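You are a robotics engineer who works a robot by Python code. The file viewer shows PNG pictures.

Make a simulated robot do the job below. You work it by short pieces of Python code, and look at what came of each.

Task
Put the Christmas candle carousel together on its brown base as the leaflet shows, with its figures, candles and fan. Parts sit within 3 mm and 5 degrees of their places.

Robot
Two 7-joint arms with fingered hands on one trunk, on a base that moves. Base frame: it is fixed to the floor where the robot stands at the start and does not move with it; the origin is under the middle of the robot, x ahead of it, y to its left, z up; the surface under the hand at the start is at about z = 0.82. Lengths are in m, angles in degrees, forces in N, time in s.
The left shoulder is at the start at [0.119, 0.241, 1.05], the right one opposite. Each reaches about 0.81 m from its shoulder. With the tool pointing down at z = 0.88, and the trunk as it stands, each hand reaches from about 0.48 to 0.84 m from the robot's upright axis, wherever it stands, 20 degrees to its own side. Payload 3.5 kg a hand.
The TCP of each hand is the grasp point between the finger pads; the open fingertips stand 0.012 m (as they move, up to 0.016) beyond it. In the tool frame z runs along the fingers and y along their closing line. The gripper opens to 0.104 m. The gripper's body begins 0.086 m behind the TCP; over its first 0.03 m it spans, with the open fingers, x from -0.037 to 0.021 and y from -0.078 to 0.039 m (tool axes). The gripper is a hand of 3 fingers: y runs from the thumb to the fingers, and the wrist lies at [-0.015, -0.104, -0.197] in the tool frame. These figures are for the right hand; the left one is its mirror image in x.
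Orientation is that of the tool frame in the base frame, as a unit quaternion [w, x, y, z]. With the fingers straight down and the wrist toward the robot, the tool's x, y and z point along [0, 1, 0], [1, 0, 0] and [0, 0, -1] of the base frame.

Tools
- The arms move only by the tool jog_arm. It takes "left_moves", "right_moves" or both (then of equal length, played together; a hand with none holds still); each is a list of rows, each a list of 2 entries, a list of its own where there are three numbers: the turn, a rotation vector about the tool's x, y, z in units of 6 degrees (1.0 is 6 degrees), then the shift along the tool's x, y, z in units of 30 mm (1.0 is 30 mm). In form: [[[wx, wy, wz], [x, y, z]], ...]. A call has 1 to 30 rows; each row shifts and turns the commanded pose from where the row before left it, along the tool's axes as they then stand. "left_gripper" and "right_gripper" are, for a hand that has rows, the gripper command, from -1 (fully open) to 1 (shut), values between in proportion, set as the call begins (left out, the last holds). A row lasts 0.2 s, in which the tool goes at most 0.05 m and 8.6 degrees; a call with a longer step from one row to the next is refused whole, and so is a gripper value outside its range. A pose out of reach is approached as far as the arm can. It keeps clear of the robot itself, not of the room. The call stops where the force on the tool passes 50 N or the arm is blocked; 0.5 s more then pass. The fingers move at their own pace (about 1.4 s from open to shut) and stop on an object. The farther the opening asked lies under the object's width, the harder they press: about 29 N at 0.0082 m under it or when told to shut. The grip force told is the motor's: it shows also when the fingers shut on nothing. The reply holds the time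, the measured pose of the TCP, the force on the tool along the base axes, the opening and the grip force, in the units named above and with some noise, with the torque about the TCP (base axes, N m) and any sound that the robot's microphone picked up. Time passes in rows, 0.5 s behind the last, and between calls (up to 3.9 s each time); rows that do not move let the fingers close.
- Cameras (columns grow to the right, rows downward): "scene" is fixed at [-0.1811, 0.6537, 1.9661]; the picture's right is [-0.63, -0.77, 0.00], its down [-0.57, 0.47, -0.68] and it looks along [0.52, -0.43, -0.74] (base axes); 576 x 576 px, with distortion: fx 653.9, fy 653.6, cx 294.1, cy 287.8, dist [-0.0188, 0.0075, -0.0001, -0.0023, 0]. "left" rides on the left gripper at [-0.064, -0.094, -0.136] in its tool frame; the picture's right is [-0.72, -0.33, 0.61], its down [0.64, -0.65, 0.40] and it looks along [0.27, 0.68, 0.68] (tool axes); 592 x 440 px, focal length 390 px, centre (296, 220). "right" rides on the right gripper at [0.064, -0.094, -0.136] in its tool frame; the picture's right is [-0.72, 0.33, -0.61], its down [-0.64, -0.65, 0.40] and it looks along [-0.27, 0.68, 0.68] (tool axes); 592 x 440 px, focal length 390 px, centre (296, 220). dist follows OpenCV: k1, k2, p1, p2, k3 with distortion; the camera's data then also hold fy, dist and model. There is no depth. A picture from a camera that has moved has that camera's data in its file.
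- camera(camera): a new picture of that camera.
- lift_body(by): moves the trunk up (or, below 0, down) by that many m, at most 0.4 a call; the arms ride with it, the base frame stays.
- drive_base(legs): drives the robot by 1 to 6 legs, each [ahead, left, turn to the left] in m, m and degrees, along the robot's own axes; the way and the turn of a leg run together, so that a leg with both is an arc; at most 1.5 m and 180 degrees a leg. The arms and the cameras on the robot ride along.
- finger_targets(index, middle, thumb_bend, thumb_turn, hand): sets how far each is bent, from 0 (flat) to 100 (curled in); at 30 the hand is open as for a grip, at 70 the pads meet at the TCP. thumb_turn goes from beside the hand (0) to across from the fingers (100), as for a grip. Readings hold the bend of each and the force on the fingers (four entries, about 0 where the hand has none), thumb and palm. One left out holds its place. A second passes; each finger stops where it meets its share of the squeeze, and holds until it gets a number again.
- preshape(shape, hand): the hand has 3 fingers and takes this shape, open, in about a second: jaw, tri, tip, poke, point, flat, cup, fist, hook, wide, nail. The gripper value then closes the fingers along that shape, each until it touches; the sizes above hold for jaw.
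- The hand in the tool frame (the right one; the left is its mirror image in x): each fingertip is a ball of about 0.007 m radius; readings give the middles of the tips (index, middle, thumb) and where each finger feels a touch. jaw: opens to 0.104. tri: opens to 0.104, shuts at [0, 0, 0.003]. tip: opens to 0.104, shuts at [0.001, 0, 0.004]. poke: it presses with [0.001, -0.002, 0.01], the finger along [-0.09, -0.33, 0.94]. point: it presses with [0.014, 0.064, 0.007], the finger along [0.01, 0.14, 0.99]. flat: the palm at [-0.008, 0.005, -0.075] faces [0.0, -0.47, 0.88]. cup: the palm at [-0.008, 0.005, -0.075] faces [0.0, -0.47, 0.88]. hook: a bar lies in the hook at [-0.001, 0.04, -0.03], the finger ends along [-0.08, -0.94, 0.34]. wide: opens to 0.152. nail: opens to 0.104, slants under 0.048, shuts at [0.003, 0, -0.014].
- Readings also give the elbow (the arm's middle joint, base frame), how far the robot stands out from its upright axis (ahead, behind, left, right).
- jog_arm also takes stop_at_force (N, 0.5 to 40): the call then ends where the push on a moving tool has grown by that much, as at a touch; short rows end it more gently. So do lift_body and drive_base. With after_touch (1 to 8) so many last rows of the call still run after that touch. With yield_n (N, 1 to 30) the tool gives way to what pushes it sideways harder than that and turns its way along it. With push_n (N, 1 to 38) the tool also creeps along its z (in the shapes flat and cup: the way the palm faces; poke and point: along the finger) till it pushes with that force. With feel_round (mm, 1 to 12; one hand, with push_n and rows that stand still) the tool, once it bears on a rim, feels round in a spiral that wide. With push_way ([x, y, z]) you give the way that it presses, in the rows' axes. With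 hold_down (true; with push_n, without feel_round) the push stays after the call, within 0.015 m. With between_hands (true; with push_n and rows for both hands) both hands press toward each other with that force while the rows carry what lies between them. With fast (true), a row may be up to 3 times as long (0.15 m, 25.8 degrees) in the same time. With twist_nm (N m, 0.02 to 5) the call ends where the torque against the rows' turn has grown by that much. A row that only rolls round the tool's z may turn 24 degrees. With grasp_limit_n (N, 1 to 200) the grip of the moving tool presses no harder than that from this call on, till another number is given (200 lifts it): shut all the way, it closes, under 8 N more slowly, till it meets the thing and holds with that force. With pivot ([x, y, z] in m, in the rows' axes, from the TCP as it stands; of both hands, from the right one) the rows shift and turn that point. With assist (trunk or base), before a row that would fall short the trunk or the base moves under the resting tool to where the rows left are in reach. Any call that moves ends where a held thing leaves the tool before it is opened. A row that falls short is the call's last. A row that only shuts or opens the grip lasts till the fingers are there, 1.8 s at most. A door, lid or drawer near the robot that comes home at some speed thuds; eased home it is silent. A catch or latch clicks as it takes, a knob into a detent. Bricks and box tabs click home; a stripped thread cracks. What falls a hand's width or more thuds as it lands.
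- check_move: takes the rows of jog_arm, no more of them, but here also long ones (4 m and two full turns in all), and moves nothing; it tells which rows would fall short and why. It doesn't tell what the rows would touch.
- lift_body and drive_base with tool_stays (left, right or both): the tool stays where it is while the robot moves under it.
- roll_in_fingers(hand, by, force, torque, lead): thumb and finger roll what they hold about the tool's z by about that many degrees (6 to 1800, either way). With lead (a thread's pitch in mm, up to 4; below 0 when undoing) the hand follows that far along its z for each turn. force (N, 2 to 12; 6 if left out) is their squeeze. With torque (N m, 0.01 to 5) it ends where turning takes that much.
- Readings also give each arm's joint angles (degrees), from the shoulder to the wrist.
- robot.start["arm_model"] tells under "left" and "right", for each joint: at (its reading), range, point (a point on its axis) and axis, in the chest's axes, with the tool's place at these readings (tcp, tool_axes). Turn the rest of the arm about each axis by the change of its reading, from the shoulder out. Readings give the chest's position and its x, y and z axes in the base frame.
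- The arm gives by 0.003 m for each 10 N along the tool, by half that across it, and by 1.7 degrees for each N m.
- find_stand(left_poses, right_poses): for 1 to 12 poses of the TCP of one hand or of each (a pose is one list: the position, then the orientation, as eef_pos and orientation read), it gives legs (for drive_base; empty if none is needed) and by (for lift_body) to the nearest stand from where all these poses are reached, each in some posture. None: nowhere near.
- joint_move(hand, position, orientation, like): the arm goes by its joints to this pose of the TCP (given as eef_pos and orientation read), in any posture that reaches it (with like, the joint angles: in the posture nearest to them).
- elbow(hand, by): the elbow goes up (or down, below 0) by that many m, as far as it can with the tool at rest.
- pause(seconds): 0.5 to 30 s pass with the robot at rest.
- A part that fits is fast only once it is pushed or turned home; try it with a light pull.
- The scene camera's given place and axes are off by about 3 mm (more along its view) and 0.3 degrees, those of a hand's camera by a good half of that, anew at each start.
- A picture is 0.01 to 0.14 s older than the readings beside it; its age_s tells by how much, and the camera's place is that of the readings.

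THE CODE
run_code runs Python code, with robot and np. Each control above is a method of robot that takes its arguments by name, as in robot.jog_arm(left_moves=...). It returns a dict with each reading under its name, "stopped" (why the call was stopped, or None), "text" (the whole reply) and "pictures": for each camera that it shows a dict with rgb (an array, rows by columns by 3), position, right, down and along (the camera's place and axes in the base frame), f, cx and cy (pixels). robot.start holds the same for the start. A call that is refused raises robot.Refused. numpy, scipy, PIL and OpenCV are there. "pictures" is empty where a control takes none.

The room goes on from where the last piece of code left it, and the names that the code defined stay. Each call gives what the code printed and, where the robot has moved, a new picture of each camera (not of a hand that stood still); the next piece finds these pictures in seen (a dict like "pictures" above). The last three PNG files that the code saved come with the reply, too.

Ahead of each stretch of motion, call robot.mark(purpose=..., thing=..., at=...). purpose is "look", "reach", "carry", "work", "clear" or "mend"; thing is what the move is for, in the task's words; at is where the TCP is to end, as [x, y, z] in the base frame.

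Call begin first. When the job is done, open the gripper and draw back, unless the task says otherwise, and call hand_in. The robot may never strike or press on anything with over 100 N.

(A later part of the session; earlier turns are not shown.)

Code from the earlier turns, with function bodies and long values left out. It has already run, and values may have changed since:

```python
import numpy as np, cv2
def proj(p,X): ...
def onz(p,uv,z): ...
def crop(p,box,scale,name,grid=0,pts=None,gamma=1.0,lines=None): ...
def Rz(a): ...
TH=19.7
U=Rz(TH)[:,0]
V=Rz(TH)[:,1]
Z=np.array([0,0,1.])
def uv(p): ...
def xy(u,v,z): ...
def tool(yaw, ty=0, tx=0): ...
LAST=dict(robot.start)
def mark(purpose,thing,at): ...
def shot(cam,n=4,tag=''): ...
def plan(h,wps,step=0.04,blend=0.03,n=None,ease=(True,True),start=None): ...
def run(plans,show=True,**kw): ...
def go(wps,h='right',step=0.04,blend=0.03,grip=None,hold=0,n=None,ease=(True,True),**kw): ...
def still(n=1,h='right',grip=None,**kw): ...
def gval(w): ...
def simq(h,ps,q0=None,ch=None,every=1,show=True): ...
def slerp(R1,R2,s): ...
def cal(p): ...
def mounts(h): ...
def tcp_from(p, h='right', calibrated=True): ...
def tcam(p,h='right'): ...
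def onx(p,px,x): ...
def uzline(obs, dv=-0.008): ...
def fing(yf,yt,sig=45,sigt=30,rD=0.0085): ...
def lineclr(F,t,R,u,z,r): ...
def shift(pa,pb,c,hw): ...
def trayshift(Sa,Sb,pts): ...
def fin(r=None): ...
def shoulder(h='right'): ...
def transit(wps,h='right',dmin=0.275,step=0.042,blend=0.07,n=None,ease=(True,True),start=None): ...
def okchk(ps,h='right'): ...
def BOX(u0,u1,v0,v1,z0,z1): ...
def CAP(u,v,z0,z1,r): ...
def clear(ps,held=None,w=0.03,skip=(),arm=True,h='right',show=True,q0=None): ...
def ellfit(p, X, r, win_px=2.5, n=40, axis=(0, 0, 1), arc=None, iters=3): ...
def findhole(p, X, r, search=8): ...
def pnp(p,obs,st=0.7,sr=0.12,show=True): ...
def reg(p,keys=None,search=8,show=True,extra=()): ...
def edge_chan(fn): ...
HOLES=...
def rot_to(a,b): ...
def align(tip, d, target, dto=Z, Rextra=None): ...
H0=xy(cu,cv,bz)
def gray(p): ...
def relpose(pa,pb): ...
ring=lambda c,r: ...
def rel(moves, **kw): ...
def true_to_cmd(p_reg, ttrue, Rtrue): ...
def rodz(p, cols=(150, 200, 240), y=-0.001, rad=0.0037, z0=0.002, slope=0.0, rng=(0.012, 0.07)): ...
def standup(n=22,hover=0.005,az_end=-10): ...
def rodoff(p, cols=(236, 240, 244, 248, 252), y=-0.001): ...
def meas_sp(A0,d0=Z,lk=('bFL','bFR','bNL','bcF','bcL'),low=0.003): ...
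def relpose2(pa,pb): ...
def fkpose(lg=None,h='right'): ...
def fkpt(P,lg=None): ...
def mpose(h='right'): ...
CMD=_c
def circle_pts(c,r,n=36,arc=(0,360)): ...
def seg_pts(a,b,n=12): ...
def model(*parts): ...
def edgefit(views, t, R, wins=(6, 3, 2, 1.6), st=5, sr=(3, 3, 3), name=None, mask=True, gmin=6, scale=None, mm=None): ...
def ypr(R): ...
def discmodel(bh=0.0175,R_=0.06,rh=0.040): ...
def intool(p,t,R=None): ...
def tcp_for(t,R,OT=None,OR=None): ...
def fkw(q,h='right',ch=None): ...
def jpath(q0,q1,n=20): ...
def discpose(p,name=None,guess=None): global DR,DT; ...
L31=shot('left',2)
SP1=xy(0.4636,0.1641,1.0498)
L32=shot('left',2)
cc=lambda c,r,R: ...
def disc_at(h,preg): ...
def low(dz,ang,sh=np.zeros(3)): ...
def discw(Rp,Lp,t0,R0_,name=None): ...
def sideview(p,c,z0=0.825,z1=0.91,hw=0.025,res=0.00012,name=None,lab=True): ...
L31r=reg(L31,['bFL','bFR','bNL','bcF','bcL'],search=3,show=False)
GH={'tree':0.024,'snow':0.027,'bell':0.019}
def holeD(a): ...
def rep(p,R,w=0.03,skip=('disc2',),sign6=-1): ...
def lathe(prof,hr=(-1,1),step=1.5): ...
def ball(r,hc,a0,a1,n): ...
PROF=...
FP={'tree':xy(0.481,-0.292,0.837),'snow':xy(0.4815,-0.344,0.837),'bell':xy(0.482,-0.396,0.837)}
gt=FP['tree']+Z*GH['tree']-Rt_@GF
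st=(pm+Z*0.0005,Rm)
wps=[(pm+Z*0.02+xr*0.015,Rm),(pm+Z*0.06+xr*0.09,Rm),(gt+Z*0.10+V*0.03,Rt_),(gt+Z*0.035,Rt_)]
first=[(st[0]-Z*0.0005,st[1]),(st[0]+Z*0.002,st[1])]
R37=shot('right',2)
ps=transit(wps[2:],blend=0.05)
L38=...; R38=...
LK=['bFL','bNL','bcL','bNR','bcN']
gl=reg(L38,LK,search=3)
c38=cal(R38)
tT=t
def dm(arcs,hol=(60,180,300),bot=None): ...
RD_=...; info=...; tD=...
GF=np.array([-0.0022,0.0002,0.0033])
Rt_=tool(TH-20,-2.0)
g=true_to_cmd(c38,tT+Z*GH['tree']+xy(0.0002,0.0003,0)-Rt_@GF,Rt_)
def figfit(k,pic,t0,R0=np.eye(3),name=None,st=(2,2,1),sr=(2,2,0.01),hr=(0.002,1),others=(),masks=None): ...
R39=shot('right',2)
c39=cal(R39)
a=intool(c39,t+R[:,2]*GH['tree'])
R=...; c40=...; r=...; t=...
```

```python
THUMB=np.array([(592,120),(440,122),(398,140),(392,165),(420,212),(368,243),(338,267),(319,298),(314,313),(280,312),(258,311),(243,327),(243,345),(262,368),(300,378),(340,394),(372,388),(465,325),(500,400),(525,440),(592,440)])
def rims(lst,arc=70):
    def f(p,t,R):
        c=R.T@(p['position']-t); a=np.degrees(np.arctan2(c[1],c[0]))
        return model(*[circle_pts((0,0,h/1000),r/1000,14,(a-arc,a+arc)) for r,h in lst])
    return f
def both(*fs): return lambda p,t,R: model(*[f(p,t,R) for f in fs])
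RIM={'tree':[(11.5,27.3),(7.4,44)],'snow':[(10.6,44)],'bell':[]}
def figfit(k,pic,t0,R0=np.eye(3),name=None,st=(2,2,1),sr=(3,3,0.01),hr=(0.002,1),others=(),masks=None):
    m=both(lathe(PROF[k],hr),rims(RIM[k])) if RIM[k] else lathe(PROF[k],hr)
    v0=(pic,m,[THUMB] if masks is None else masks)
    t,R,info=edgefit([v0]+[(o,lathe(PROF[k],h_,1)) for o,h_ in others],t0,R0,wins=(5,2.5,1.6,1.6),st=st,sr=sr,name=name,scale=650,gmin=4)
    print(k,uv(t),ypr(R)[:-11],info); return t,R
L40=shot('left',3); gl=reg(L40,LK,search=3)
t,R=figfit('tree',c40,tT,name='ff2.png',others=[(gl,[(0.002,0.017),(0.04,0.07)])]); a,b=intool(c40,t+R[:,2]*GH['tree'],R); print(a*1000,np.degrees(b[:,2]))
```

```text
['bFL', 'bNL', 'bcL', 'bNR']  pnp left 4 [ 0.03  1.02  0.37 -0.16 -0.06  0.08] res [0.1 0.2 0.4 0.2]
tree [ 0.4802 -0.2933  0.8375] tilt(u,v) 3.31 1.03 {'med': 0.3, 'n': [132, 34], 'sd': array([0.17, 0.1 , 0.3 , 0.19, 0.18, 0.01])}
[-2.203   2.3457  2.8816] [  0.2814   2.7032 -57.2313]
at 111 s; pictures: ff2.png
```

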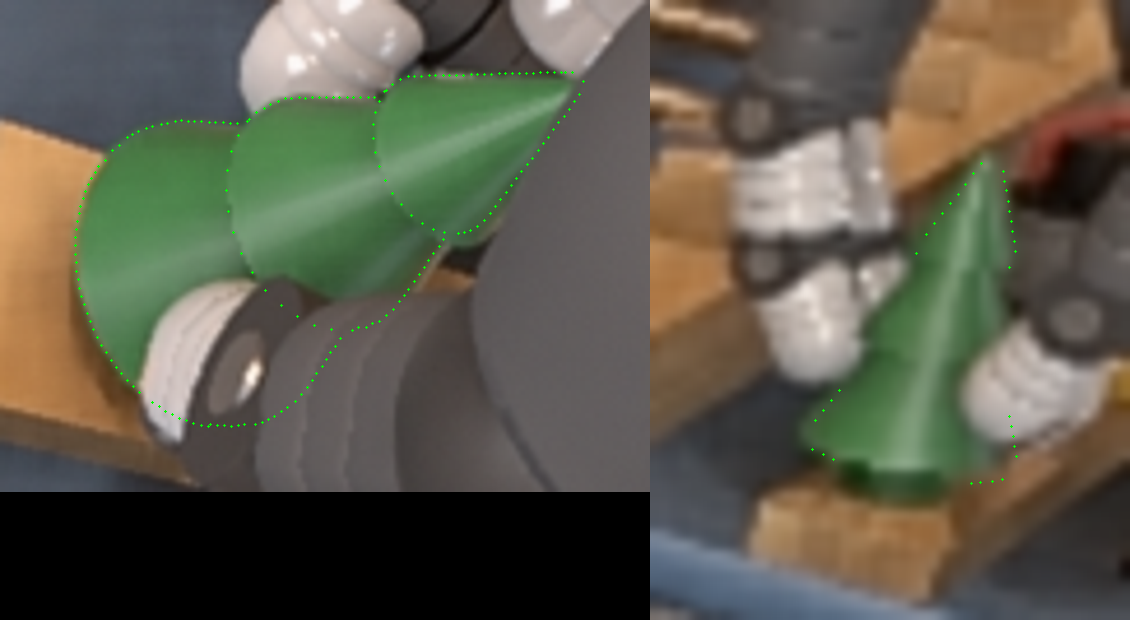

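```python
FT,FR=intool(c40,t,R)
def held_fig(k,name=None,n=2,others=()):
    global FT,FR
    P=shot('right',n); c=cal(P); tt,Rt=tcp_from(c); t,R=figfit(k,c,tt+Rt@FT,Rt@FR,name=name,st=(1.5,1.5,1),sr=(4,4,0.01),others=others); FT,FR=intool(c,t,R)
    print('   grip pt in tool',((FT+FR[:,2]*GH[k])*1000).round(1),'axis lean x,y',np.degrees(FR[:2,2]).round(1)); return P
mark('carry','tree',holeD(183)+Z*0.027)
p0,R0=CMD['right']
r=run({'right':[(p0+Z*z,R0) for z in (0.002,0.006,0.011,0.016,0.021)]},stop_at_force=6); fin()
R41=held_fig('tree','ff.png'); L41=shot('left',3); gl=reg(L41,LK,search=3,show=False)
c=cal(R41); tt,Rt=tcp_from(c); sideview(gl,tt+Rt@FT,0.83,0.92,name='sv.png'); print(uv(tt+Rt@FT))
```

```text
t=112.2 stopped=None
  right uv [ 0.481  -0.2909  0.8848] F [-0.5, 0.1, -0.1] M [0.01, 0.0, 0.01] w 0.0173 gf 5.6 q [33.9, 97.8, -63.0, 131.2, 28.0, -63.6, 104.4]
  >> right joints allow a turn about the tool's z of: [90.0, -360.0]
   right n 5 meas-cmd mm [-0.2 -0.4 -0.3] deg [ 0.25 -0.08  0.1 ]
  tips [[0.0052, 0.0161, 0.004], [-0.0108, 0.0139, 0.0038], [-0.0002, -0.0154, 0.0035]] ff [2.8, 2.6, 0.0, 0.0, 5.0, 0.1] bend [64.0, 65.0, 63.0, 100.0] touch [[0.004, 0.0121, -0.0001], [-0.0084, 0.0116, 0.0063], [0.0, -0.0101, 0.0019]]
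tree [ 0.4795 -0.2921  0.8632] tilt(u,v) 1.03 2.57 {'med': 0.3, 'n': [127], 'sd': array([0.24, 0.15, 0.5 , 0.22, 0.26, 0.01])}
   grip pt in tool [-0.8 -0.2 -1.6] axis lean x,y [ 0.9 -0. ]
[ 0.4795 -0.2921  0.8632]
at 112 s; pictures: scene, right, ff.png, sv.png
```

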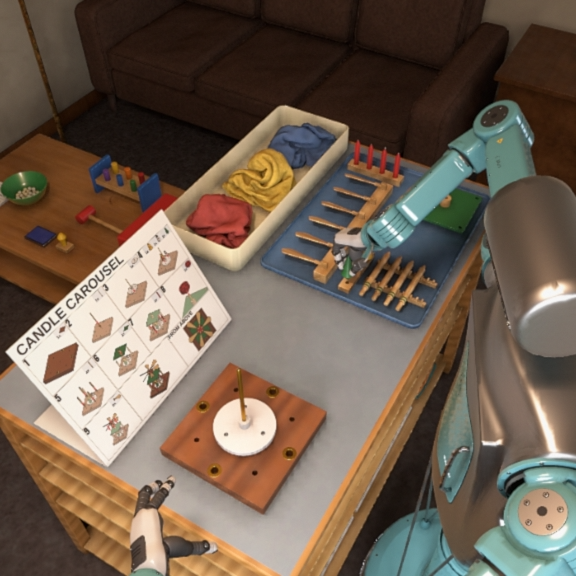

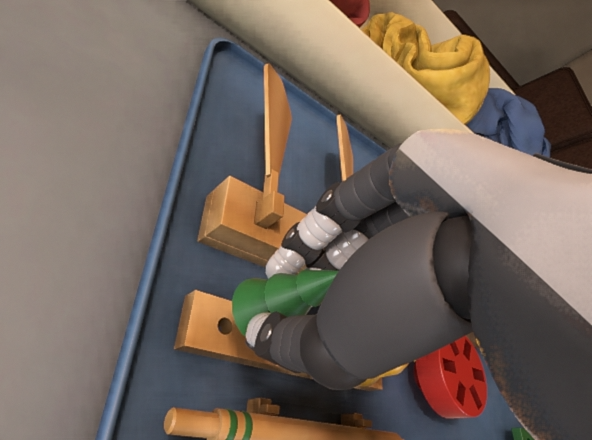

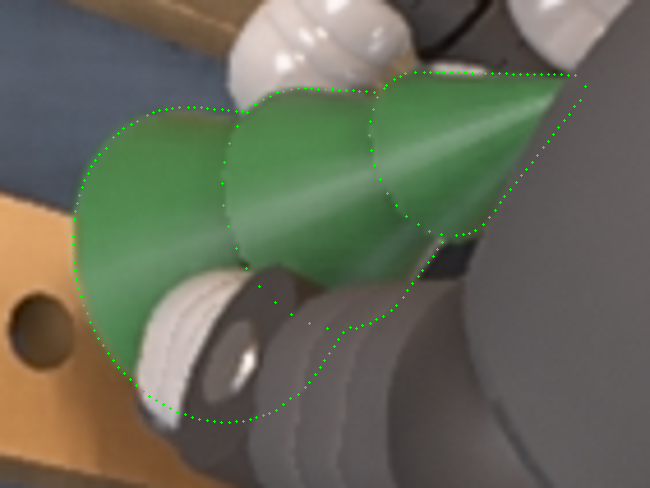

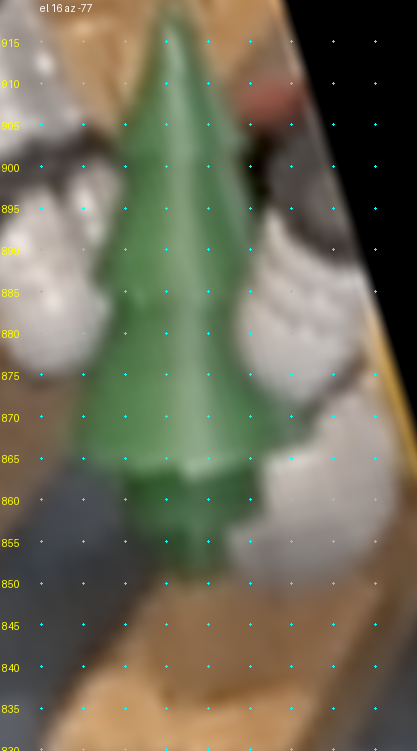

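```python
PROF['tree']=[(0,0),(8.6,0),(8.6,8),(16.1,8),(8.9,27),(11.8,27.3),(5.6,44),(7.7,44),(1.1,62),(0,62)]; RIM['tree']=[(11.8,27.3),(7.7,44)]
FT,FR=intool(c40,*figfit('tree',c40,tT,st=(2,2,0.2)))
tt,Rt=tcp_from(c); t,R=figfit('tree',c,tt+Rt@FT,Rt@FR,name='ff.png',st=(1.5,1.5,0.4),sr=(4,4,0.01),others=[(gl,[(0.002,0.017),(0.04,0.07)])]); FT,FR=intool(c,t,R); print((FT+FR[:,2]*GH['tree'])*1000,np.degrees(FR[:2,2]))
def fig_goal(pt,psi,FT,FR,lean=None):
    # tool pose that sets the figure's foot at pt with its axis upright (or along lean) and the hand heading psi
    R=tool(TH+psi); R=rot_to(R@FR[:,2],Z if lean is None else lean)@R; return pt-R@FT,R
hT=holeD(183)+xy(-0.0004,0.0002,0)
gl_=fig_goal(hT,90,FT,FR); print(uv(gl_[0]),uv(gl_[1][:,2]),rep(*gl_))
ln=Z+U*np.radians(-2.0); ln/=np.linalg.norm(ln)
pre=fig_goal(hT+xy(-0.008,-0.004,0.018),90,FT,FR,ln)
heldf=lambda k:[(FT-FR[:,2]*0.005,FT+FR[:,2]*0.002,0.005),(FT+FR[:,2]*0.012,FT+FR[:,2]*0.04,0.015)]
p0,R0=CMD['right']
wps=[(p0+Z*0.04+V*0.03,R0),(xy(0.46,-0.06,0.95),slerp(R0,pre[1],0.65)),(pre[0]+xy(-0.015,-0.06,0.025),pre[1]),pre]
ps=transit(wps,blend=0.05); print(len(ps)); simq('right',ps,every=2); clear(ps,heldf('tree'),w=0.017,skip=('tree',)); okchk(ps)
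```

```text
tree [ 0.4797 -0.2928  0.8386] tilt(u,v) 3.00 0.89 {'med': 0.21, 'n': [130], 'sd': array([0.25, 0.13, 0.48, 0.21, 0.21, 0.01])}
tree [ 0.4807 -0.2936  0.8591] tilt(u,v) 2.23 0.27 {'med': 0.31, 'n': [128, 36], 'sd': array([0.18, 0.12, 0.35, 0.2 , 0.24, 0.01])}
[-2.4359  2.361   2.5351] [-0.8438  1.8863]
[0.4207 0.1598 0.894 ] [ 0.0147  0.0329 -0.9993] sw 60 q [ 54.  30. -59. 104.  60. -64.  -8.] m 40 self 0.11 | hand-spindle 4@0, hand-base 32@0, hand-table 59@0, arm-spindle 71@0,
20
0 [ 0.482 -0.281  0.898] [ 35.  97. -61. 133.  31. -67. 103.] err 0.000 self 0.179 elbow [ 0.25 -0.46  1.23]
2 [ 0.495 -0.238  0.928] [ 39.  94. -55. 135.  36. -70.  91.] err 0.000 self 0.179 elbow [ 0.26 -0.46  1.22]
4 [ 0.497 -0.199  0.933] [ 40.  91. -53. 135.  37. -65.  80.] err 0.000 self 0.179 elbow [ 0.27 -0.45  1.21]
6 [ 0.494 -0.159  0.938] [ 41.  87. -52. 135.  39. -62.  67.] err 0.000 self 0.179 elbow [ 0.28 -0.45  1.19]
8 [ 0.486 -0.119  0.943] [ 43.  83. -51. 135.  44. -59.  53.] err 0.000 self 0.177 elbow [ 0.29 -0.44  1.18]
10 [ 0.472 -0.079  0.948] [ 46.  78. -52. 134.  50. -58.  39.] err 0.000 self 0.174 elbow [ 0.31 -0.42  1.16]
12 [ 0.45  -0.033  0.948] [ 49.  70. -53. 134.  55. -59.  27.] err 0.000 self 0.168 elbow [ 0.33 -0.4   1.13]
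14 [0.426 0.023 0.943] [ 53.  59. -57. 131.  58. -62.  16.] err 0.000 self 0.157 elbow [ 0.35 -0.36  1.1 ]
16 [0.404 0.08  0.938] [ 57.  48. -61. 124.  62. -64.   4.] err 0.000 self 0.143 elbow [ 0.38 -0.31  1.08]
18 [0.409 0.143 0.917] [ 59.  35. -65. 112.  60. -63.  -1.] err 0.000 self 0.124 elbow [ 0.39 -0.24  1.07]
19 [0.412 0.156 0.912] [ 60.  33. -65. 109.  59. -63.  -1.] err 0.000 self 0.120 elbow [ 0.39 -0.23  1.06]
clear: held-disc2 8@19, hand-spindle 16@19, held-base 26@19, held-tray 27@0, hand-snow 28@0, hand-blades 29@0
at 112 s; pictures: scene, ff.png
```

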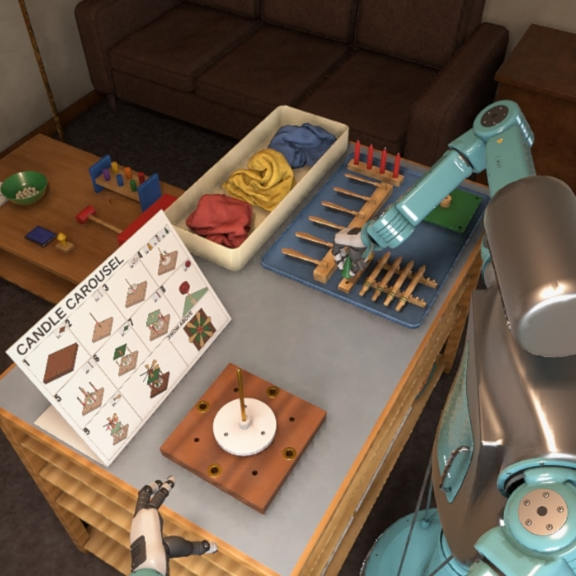

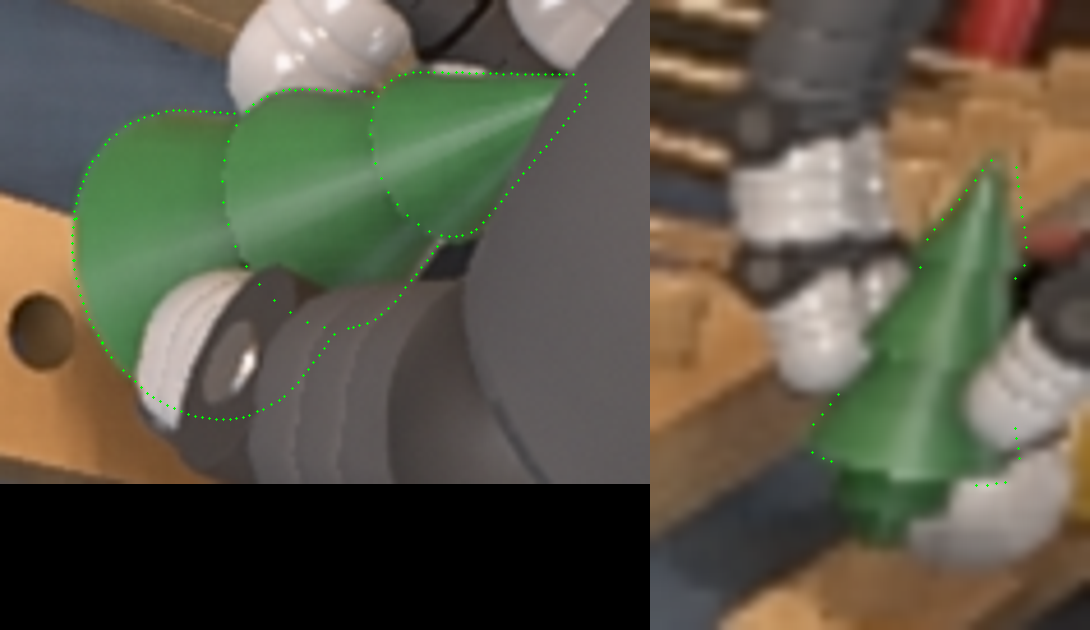

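```python
r=run({'right':ps+[ps[-1]]}); fin()
R42=shot('right',3); L42=shot('left',3); crop(L42,(330,100,592,400),3.5,'l42.png'); crop(R42,(0,0,592,440),2,'r42.png')
```

```text
t=116.5 stopped=None
  right uv [0.4121 0.1577 0.91  ] F [-0.3, 0.5, 0.0] M [-0.04, 0.01, -0.01] w 0.0162 gf 5.3 q [61.7, 33.8, -67.9, 109.2, 60.2, -61.0, -0.2]
  >> right joints allow a turn about the tool's z of: [90.0, -170.0]
   right n 21 meas-cmd mm [ 0.7  0.5 -1.9] deg [-0.21 -0.03 -0.01]
  tips [[0.0058, 0.015, 0.0031], [-0.0108, 0.0139, 0.0038], [-0.0002, -0.0154, 0.0035]] ff [2.8, 2.6, 0.0, 0.0, 4.8, 0.0] bend [64.0, 65.0, 64.0, 100.0] touch [[0.0037, 0.0111, 0.0017], [-0.0081, 0.011, 0.006], [-0.0015, -0.0104, 0.0013]]
at 117 s; pictures: scene, right, l42.png, r42.png
```

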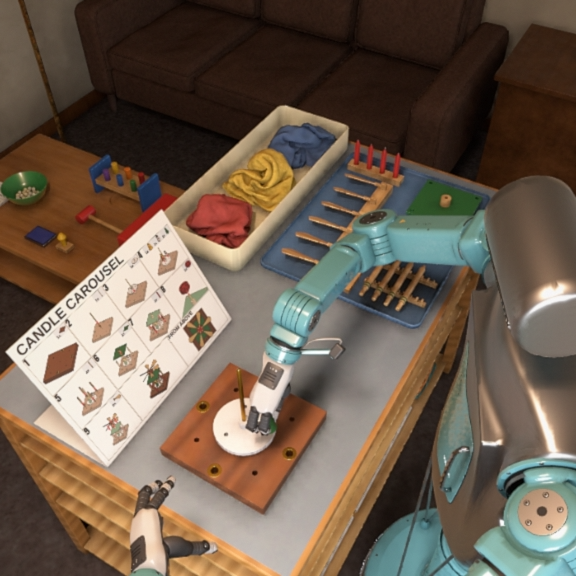

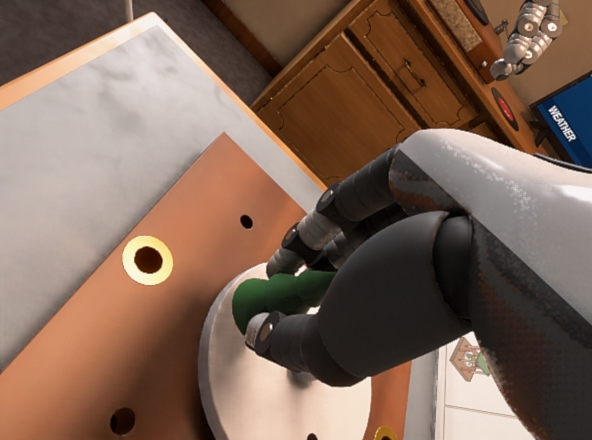

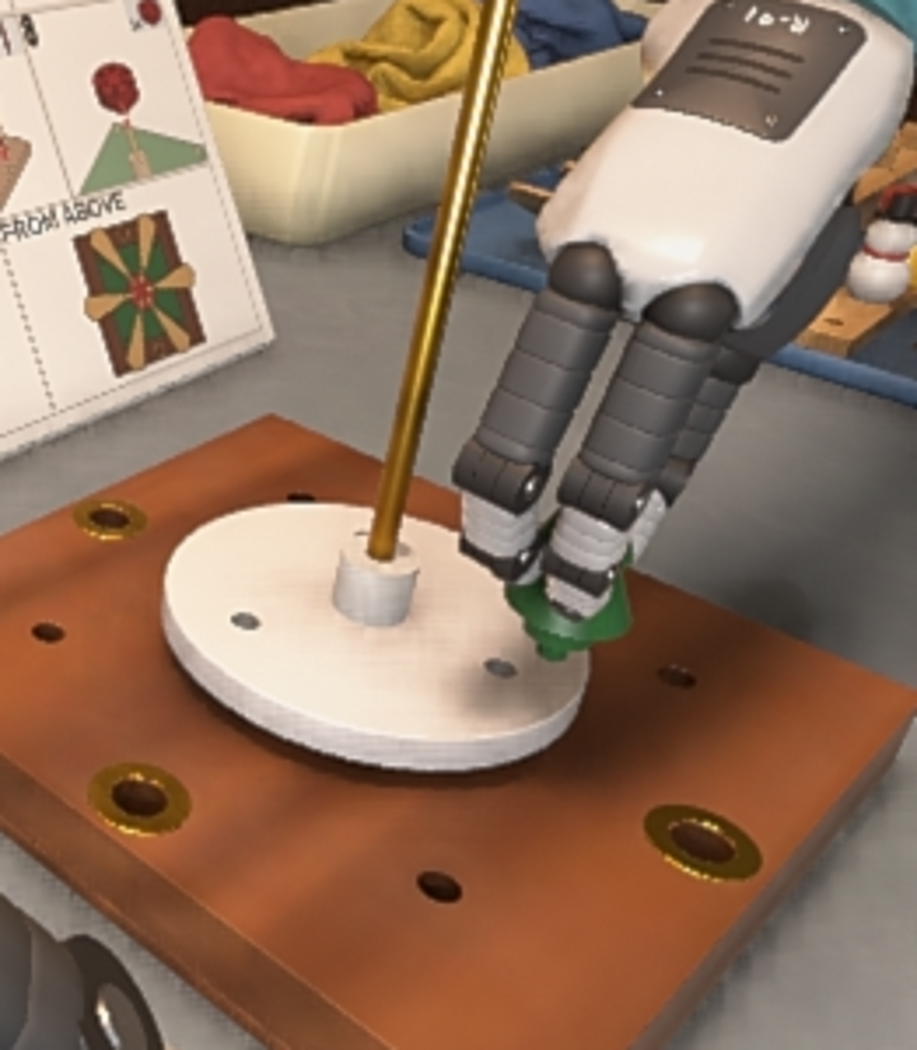

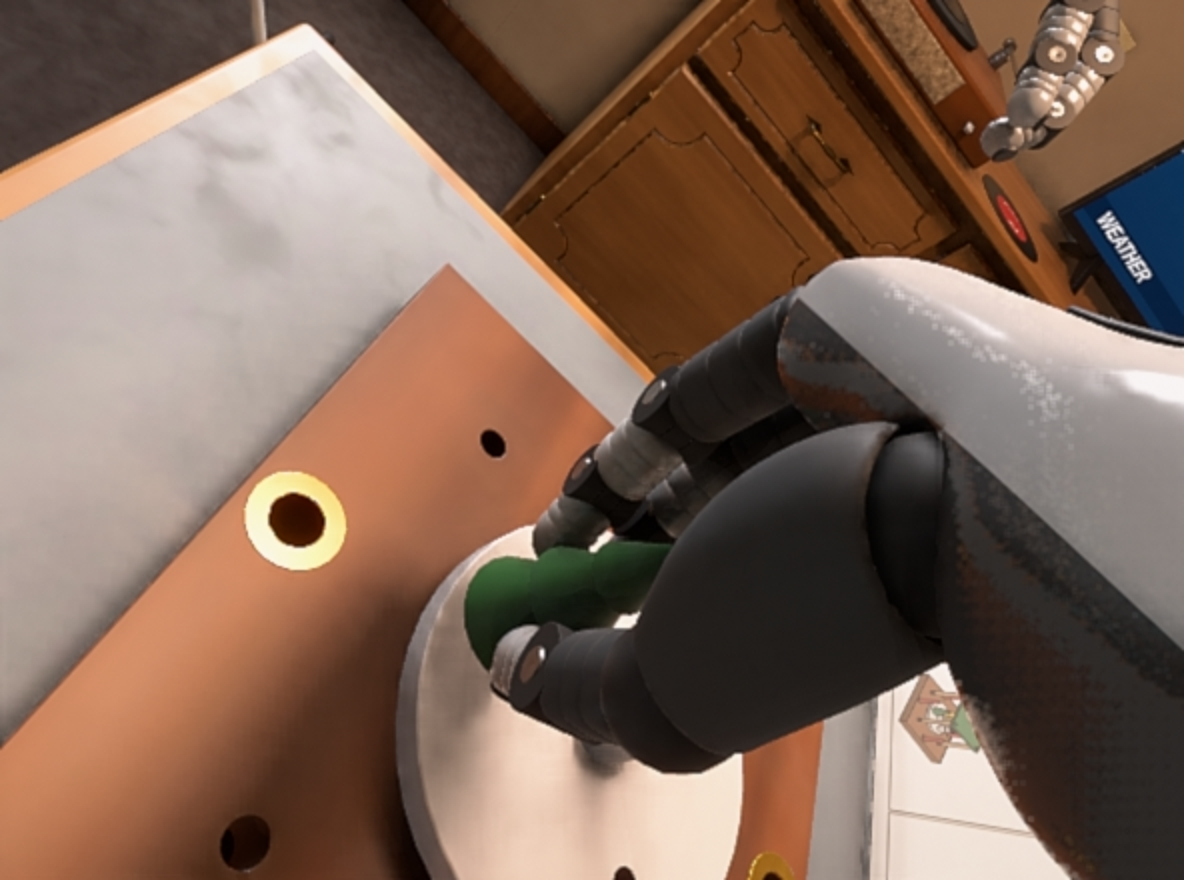

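```python
for k in PROF: PROF[k]=[(0,-7),(3.0,-7),(3.8,-6),(3.8,0)]+[p for p in PROF[k] if p!=(0,0) and p[1]>=0 and not(p[1]==0 and p[0]<4)]
g42=reg(R42,['bNL','bcN','bNR'],search=5); gl=reg(L42,LK,search=3)
tt,Rt=tcp_from(g42)
t,R=figfit('tree',g42,tt+Rt@FT,Rt@FR,name='ff.png',st=(1.5,1.5,1),sr=(4,4,0.01),others=[(gl,[(-0.008,0.016)])]); FT,FR=intool(g42,t,R); print((FT+FR[:,2]*GH['tree'])*1000,np.degrees(FR[:2,2]))
tD,RD_,info=edgefit([(gl,dm([(-10,50),(290,350)],(60,180),(50,190))),(g42,model(circle_pts((0,0,0),0.06,30,(140,250))),[THUMB])],tD,RD_,wins=(4,2,1.6),st=(0.5,0.5,0.2),sr=(1,1,3),name='dd.png'); print(uv(tD-H0)*1000,ypr(RD_),info)
hT=tD+RD_@np.array([-0.04,0,0]); px,e,_=ellfit(gl,hT,0.0041,1.8); print(uv(onz(gl,px,hT[2])-hT)*1000,e)
print('peg tip - hole',uv(t-R[:,2]*0.007-hT)*1000)
```

```text
['bNL', 'bcN', 'bNR']  pnp right 3 [-0.9   1.15 -0.27 -0.13 -0.13 -0.01] res [0.1 0.2 0. ]
  ['bFL', 'bNL', 'bcL']  pnp left 3 [-0.22  0.89  0.2  -0.16 -0.02  0.09] res [0.1 0.2 0.3]
tree [0.4141 0.1564 0.8847] tilt(u,v) -2.25 -1.4 {'med': 0.34, 'n': [122, 57], 'sd': array([0.08, 0.12, 0.13, 0.2 , 0.13, 0.01])}
[-1.9314  1.2497  0.9198] [-0.5171  0.0958]
[-0.6764 -0.0392 18.2813] tilt(u,v) 0.05 0.25 yaw 2.90 {'med': 0.11, 'n': [96, 28], 'sd': array([0.1 , 0.12, 0.08, 0.18, 0.09, 0.35])}
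[-0.0272 -0.4443  0.    ] 0.1512964676060915
peg tip - hole [-8.466  -5.4747  9.8206]
at 117 s; pictures: ff.png, dd.png
```

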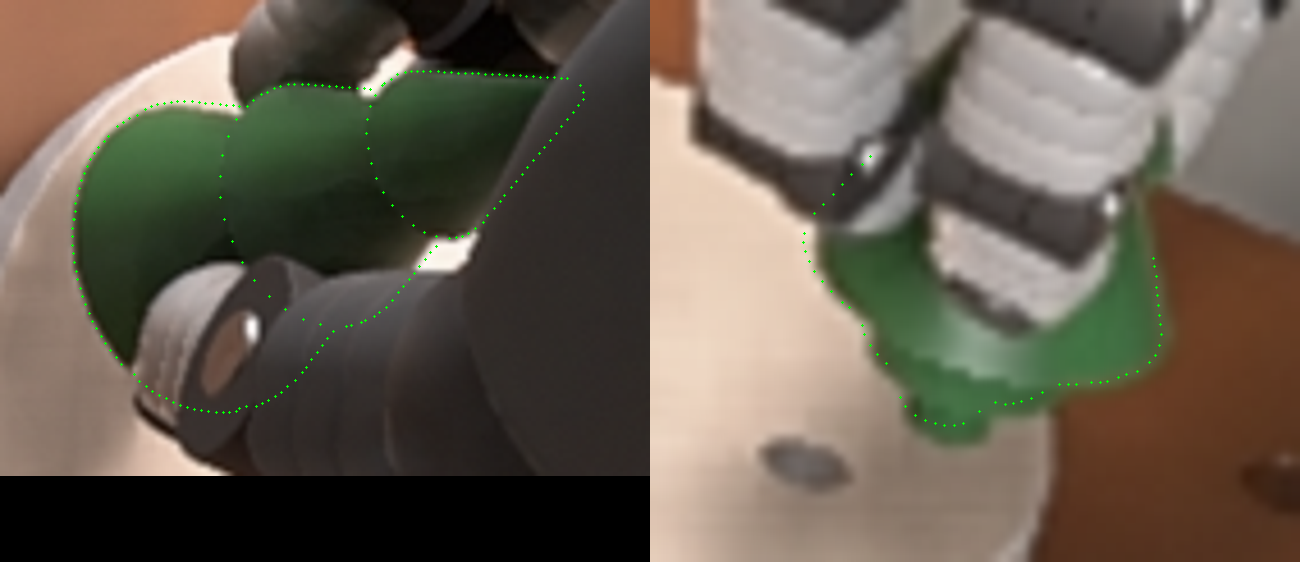

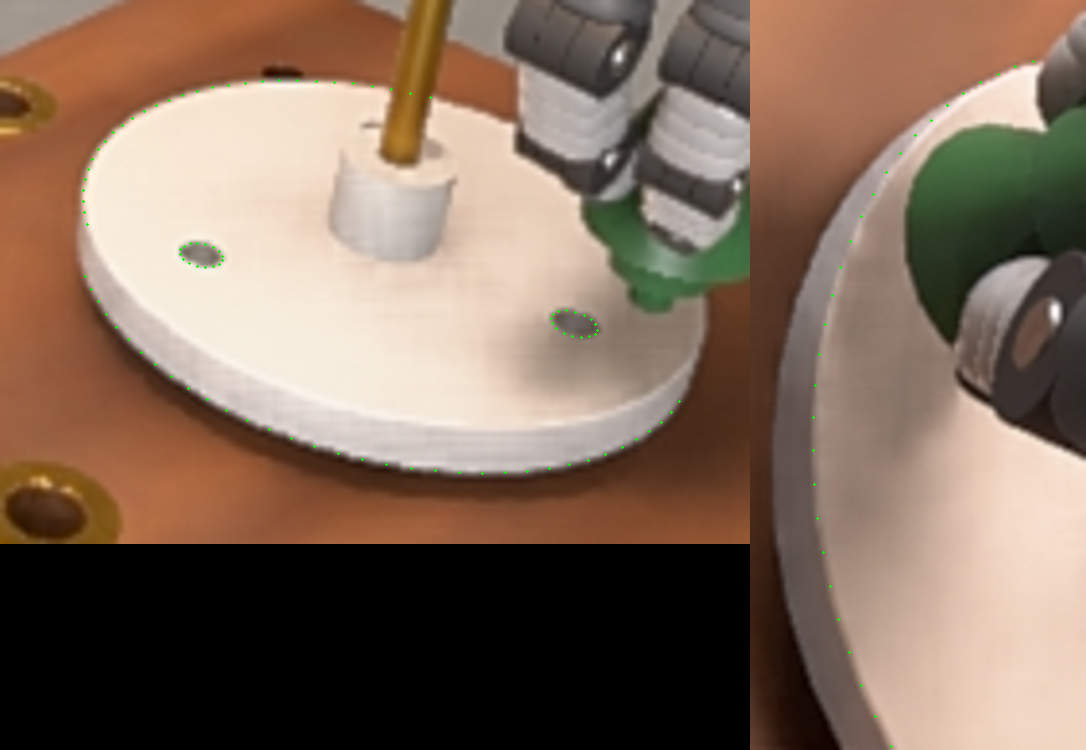

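```python
for k in PROF: PROF[k]=[(0,-8),(3.2,-8),(3.9,-7.2),(3.9,0)]+PROF[k][4:]
for hr in ([(-0.009,0.0095)],):
    t,R=figfit('tree',g42,t+xy(0,0,-0.001),R,name='ff.png',st=(1.5,1.5,1.5),sr=(4,4,0.01),others=[(gl,hr)]*2); FT,FR=intool(g42,t,R); print((FT+FR[:,2]*GH['tree'])*1000,np.degrees(FR[:2,2]))
print('peg tip - hole',uv(t-R[:,2]*0.008-hT)*1000)
sideview(gl,t,0.862,0.905,res=0.00006,name='sv.png')
```

```text
tree [0.4141 0.1565 0.8845] tilt(u,v) -2.02 -1.3 {'med': 0.35, 'n': [122, 45, 45], 'sd': array([0.09, 0.1 , 0.11, 0.2 , 0.14, 0.01])}
[-1.9663  1.3737  1.1089] [-0.7391  0.2155]
peg tip - hole [-8.5069 -5.3875  8.6316]
at 117 s; pictures: ff.png, sv.png
```

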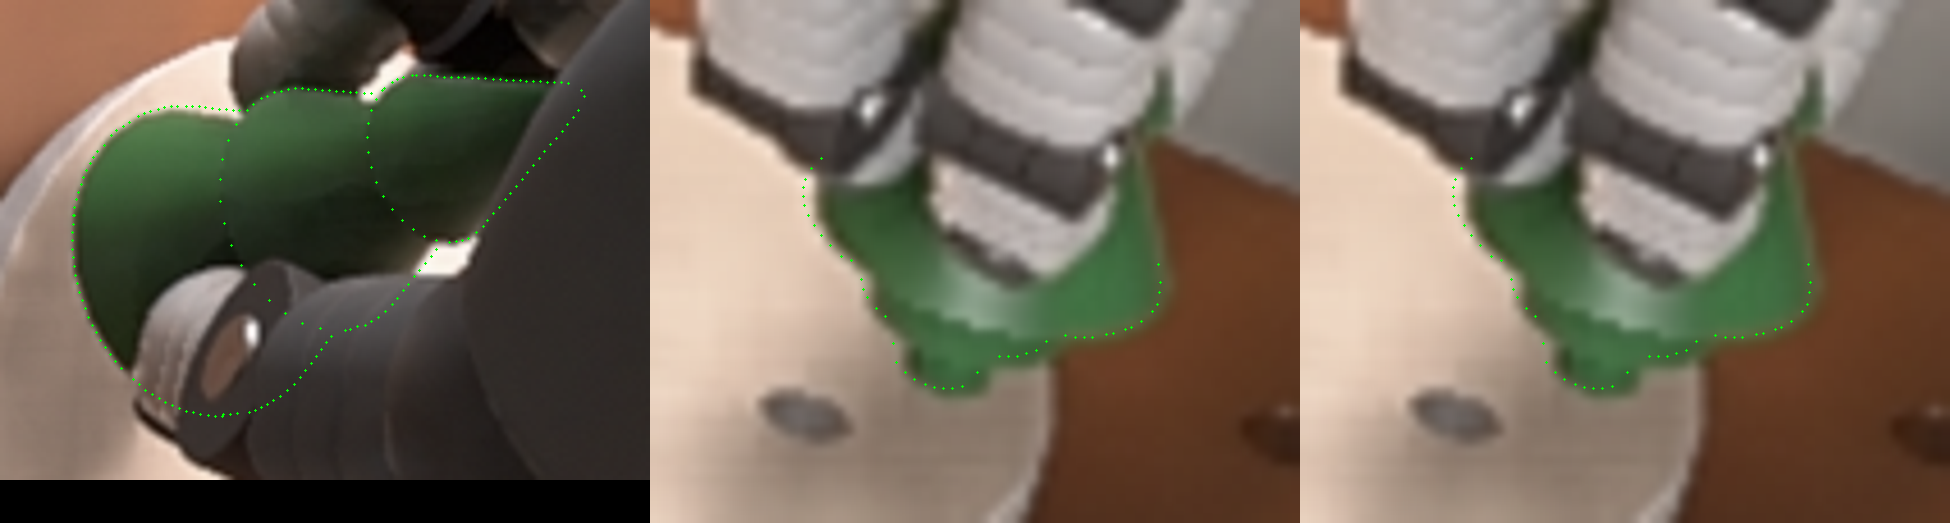

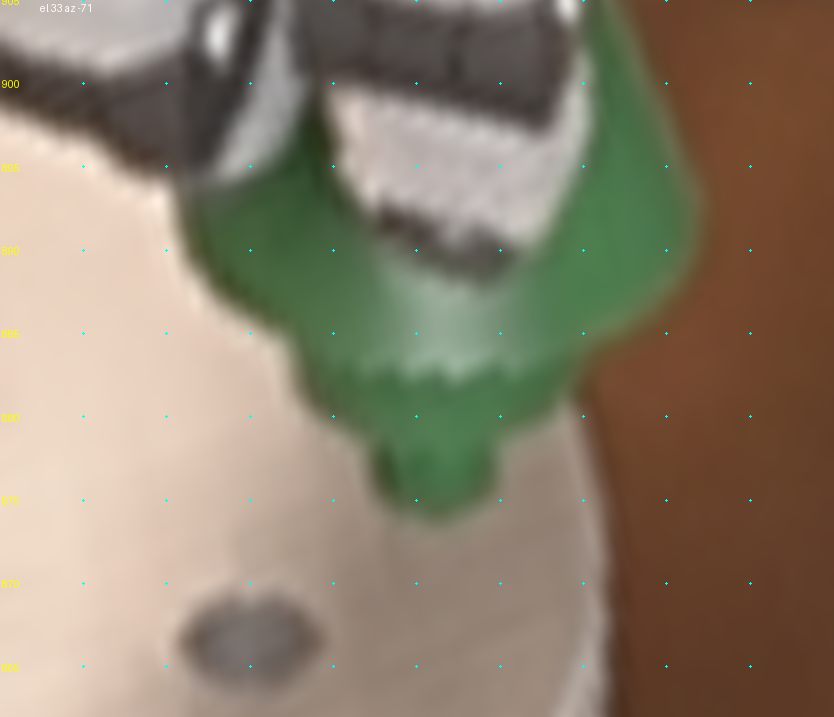

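```python
PICS_L=[L31,L32]
obs=[]
pl=cal(L31)
for k,(X_,r_) in HOLES.items():
    if k=='bC': continue
    px,e,con=findhole(L31r,X_,r_,2); 
    if con>0.35 and e<0.4: obs.append((X_,px,0.25 if r_<0.006 else 0.4)); print(k,end=' ')
GL0=pnp(pl,obs,st=1.0,sr=0.2)
def left(n=3,show=False):
    P=shot('left',n); q=dict(GL0); q['rgb']=P['rgb']; obs=[]
    for k in ('bFL','bNL','bcL','bNR','bcF','bcN','bFR'):
        X_,r_=HOLES[k]; px,e,con=findhole(q,X_,r_,1)
        if con>0.35 and e<0.35 and np.abs(px-proj(q,X_)[0]).max()<1.5: obs.append((X_,px,0.25 if r_<0.006 else 0.4))
    return pnp(q,obs,st=0.3,sr=0.04,show=show) if obs else q
gl=left(show=True)
def move_part(pt_now,d_now,delta,d_to):
    # commanded pose that shifts the part's point by delta and turns its axis about that point
    p,R=CMD['right']; Q=rot_to(d_now,d_to/np.linalg.norm(d_to)); pm=mpose()[0]
    return pt_now+delta+Q@(pm-pt_now)+(p-pm),Q@R
tip=t-R[:,2]*0.008
g=move_part(tip,R[:,2],xy(0.0097,0.00545,-0.0081+0.0018),Z-U*np.radians(1.7))
ps=plan('right',[(g[0]+Z*0.003,g[1]),g],blend=0.003,n=4)
r=run({'right':ps+[ps[-1]]*2}); fin()
R43=shot('right',3); g43=reg(R43,['bNL','bcN','bNR'],search=5); gl=left(show=True); tt,Rt=tcp_from(g43)
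t,R=figfit('tree',g43,tt+Rt@FT,Rt@FR,name='ff.png',st=(1.5,1.5,1.5),sr=(4,4,0.01),others=[(gl,[(-0.009,0.0095)])]*2)
print('peg tip - hole',uv(t-R[:,2]*0.008-hT)*1000)
sideview(gl,hT,0.858,0.895,res=0.00006,name='sv.png')
```

```text
bFL bFR bNL bNR bcF bcL   pnp left 6 [ 0.24  1.01  0.41 -0.14 -0.06  0.12] res [0.1 0.  0.2 0.1 0.3 0.3]
  pnp left 5 [-0.1   0.02 -0.11  0.02  0.01  0.01] res [0.2 0.3 0.2 0.3 1.1]
t=117.8 stopped=None
  right uv [0.4224 0.1622 0.9044] F [0.4, -0.2, -0.1] M [-0.01, 0.04, -0.01] w 0.0162 gf 6.1 q [62.4, 32.0, -68.3, 105.2, 61.3, -61.1, -2.2]
  >> right joints allow a turn about the tool's z of: [90.0, -170.0]
   right n 6 meas-cmd mm [ 0.7 -0.6 -1.5] deg [ 0.09 -0.1  -0.08]
  tips [[0.0058, 0.015, 0.0031], [-0.0108, 0.0139, 0.0038], [-0.0002, -0.0154, 0.0035]] ff [2.6, 2.6, 0.0, 0.0, 4.7, 0.0] bend [64.0, 65.0, 64.0, 100.0] touch [[0.0043, 0.0117, 0.0023], [-0.0081, 0.0116, 0.0059], [-0.001, -0.01, 0.0016]]
  ['bNL', 'bcN', 'bNR']  pnp right 3 [-0.83 -0.26  0.23  0.   -0.1   0.03] res [0.1 0.2 0. ]
  pnp left 5 [-0.02 -0.03 -0.11  0.03  0.02  0.01] res [0.2 0.3 0.3 0.2 0.9]
tree [0.4239 0.1615 0.8784] tilt(u,v) -1.76 -0.0 {'med': 0.33, 'n': [123, 45, 45], 'sd': array([0.06, 0.1 , 0.08, 0.2 , 0.11, 0.01])}
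peg tip - hole [ 1.3197 -0.4878  2.4559]
at 118 s; pictures: scene, right, ff.png, sv.png
```

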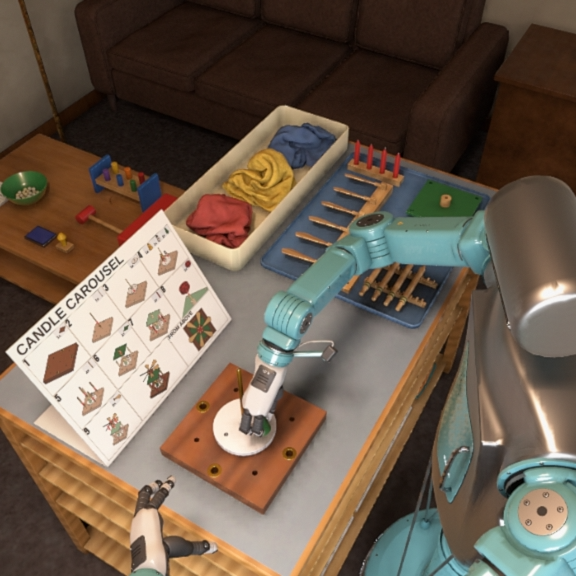

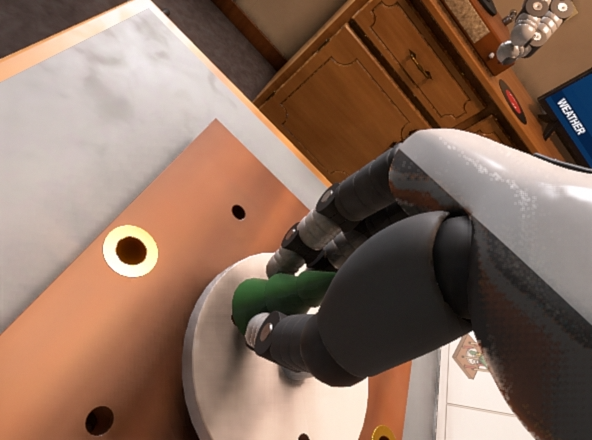

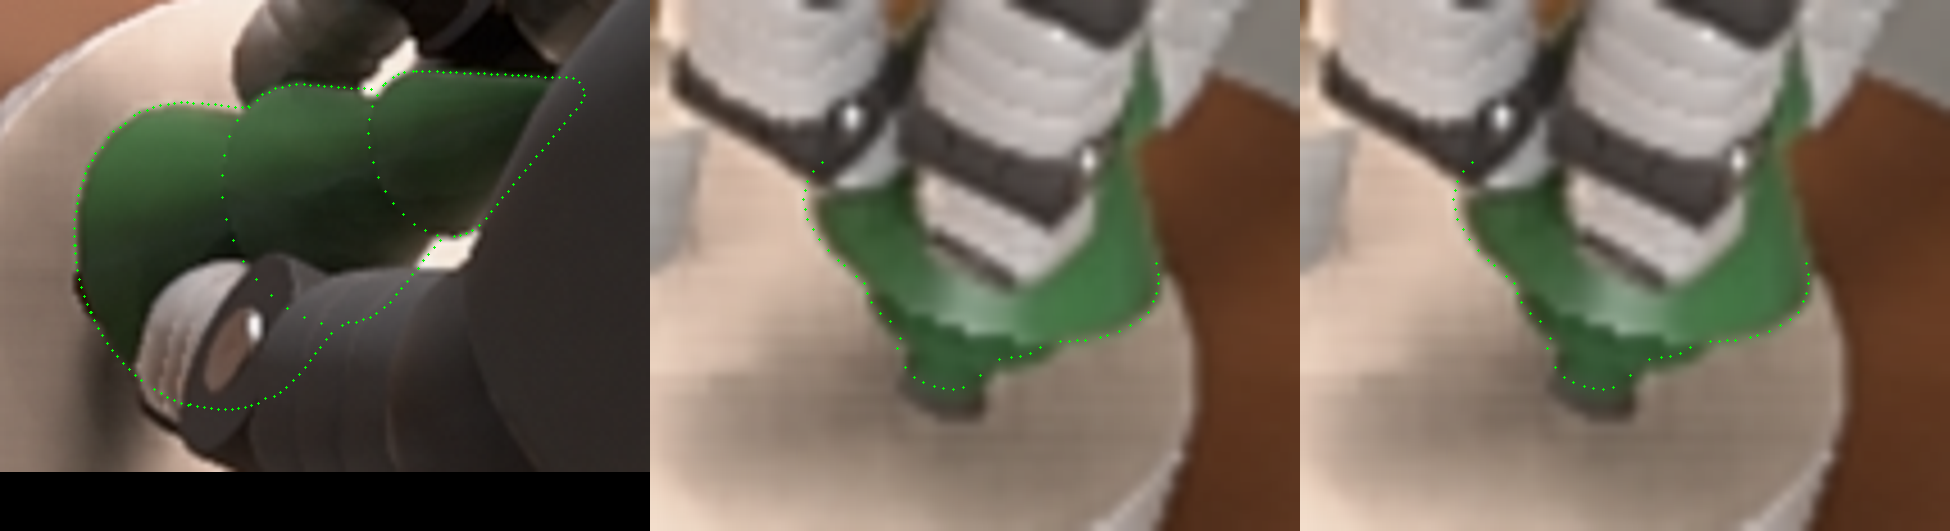

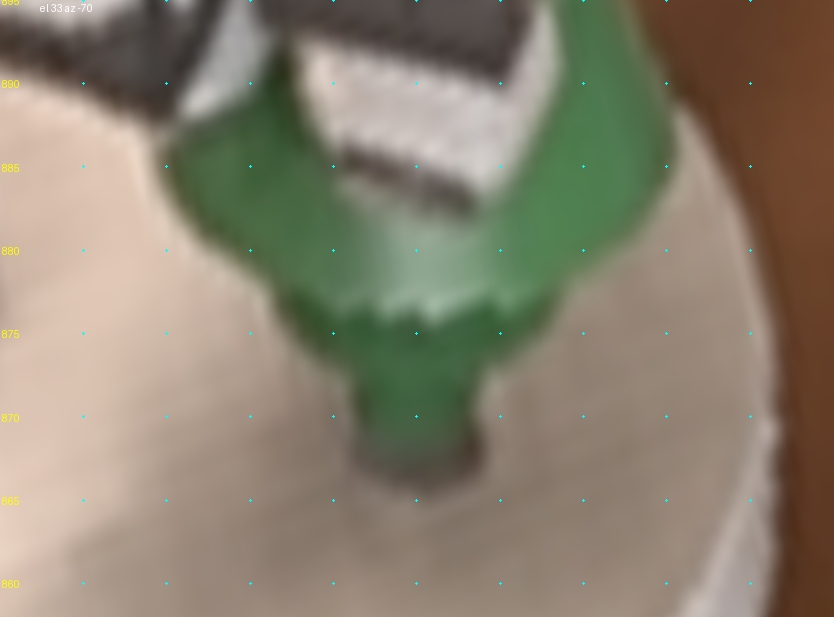

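```python
z0=mpose()[0][2]
r=rel([(-0.3,0.4,-z) for z in (0.8,1.6,2.4,3.2,4.2,5.4,6.8,8.2,9.4,10.4,11.4,12.2)],stop_at_force=3); fin()
print('went',(z0-mpose()[0][2])*1000)
gl=left(); sideview(gl,hT,0.858,0.895,res=0.00006,name='sv.png')
```

```text
t=120.7 stopped=None
  right uv [0.4216 0.1628 0.8941] F [0.2, 1.0, 2.6] M [0.0, -0.03, 0.0] w 0.0164 gf 6.3 q [61.3, 31.7, -68.8, 104.4, 60.3, -59.9, -2.7]
  >> right joints allow a turn about the tool's z of: [90.0, -160.0]
   right n 12 meas-cmd mm [-0.3  0.   0.6] deg [ 0.16 -0.11 -0.01]
  tips [[0.0058, 0.015, 0.0031], [-0.0108, 0.0139, 0.0038], [-0.0002, -0.0154, 0.0035]] ff [2.8, 3.4, 0.1, 0.0, 5.2, 0.1] bend [64.0, 65.0, 64.0, 100.0] touch [[0.004, 0.0122, 0.0027], [-0.0075, 0.0105, 0.0083], [-0.0013, -0.0097, 0.0035]]
went 10.490343603865583
at 121 s; pictures: scene, right, sv.png
```

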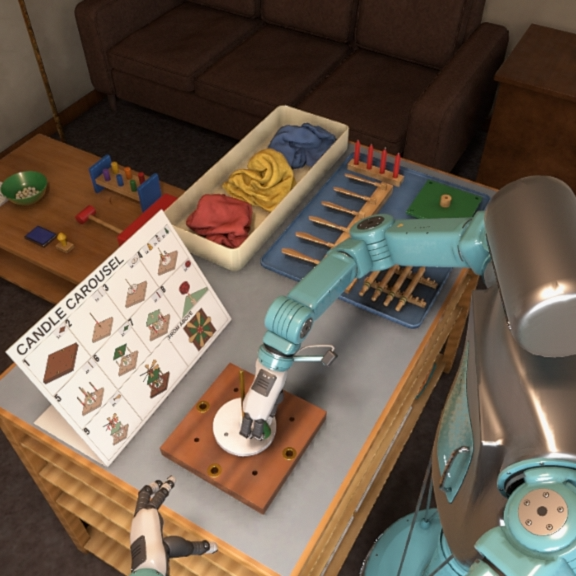

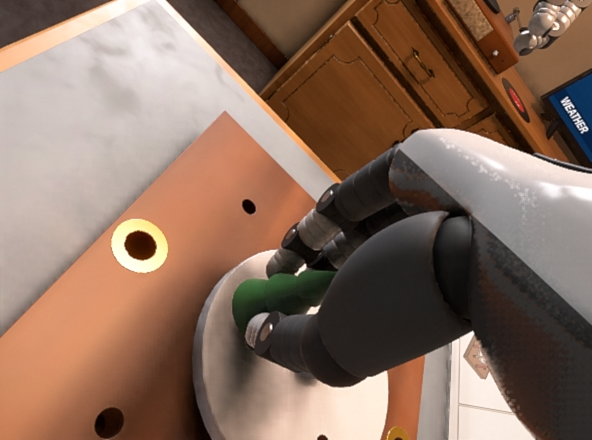

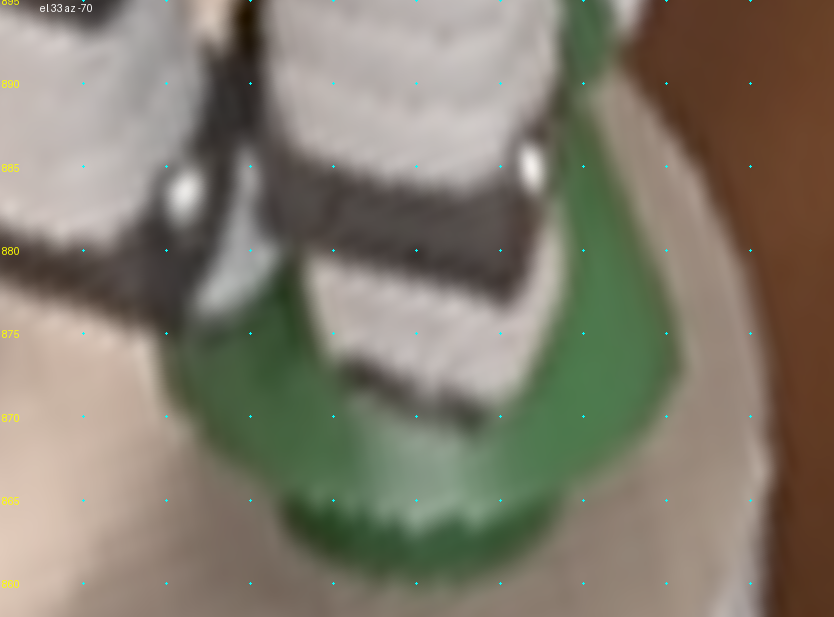

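```python
R44=shot('right',3); g44=reg(R44,['bNL','bcN','bNR'],search=5)
def discnow(gl,gr=None,arcsR=(140,250),name=None,hol=(60,),arcs=[(-10,50),(310,350)],bot=(50,190)):
    global tD,RD_
    vs=[(gl,dm(arcs,hol,bot))]+([(gr,model(circle_pts((0,0,0),0.06,30,arcsR)),[THUMB])] if gr is not None else [])
    tD,RD_,info=edgefit(vs,tD,RD_,wins=(5,2.5,1.6),st=(0.7,0.7,0.2),sr=(2,2,3),name=name); print('disc',(uv(tD-H0)*1000).round(1),ypr(RD_),info['med'])
discnow(gl,g44,name='dd.png')
tt,Rt=tcp_from(g44); t,R=figfit('tree',g44,tt+Rt@FT,Rt@FR,name='ff.png',st=(1.5,1.5,1.5),sr=(4,4,0.01),others=[(gl,[(0.0,0.0095)])]*2)
print('foot in disc',RD_.T@(t-tD)*1000)
crop(gl,(400,60,592,330),4,'l44.png',pts=proj(gl,SP1))
```

```text
['bNL', 'bcN', 'bNR']  pnp right 3 [-1.37 -0.   -0.47 -0.05 -0.1   0.07] res [0.1 0.1 0.1]
disc [-0.7  0.  18.2] tilt(u,v) -3.51 0.54 yaw 2.97 0.11
tree [0.4235 0.1624 0.8673] tilt(u,v) -2.49 -0.0 {'med': 0.26, 'n': [121, 37, 37], 'sd': array([0.06, 0.09, 0.08, 0.2 , 0.11, 0.01])}
foot in disc [-39.3682   0.3064   1.9132]
at 121 s; pictures: dd.png, ff.png, l44.png
```

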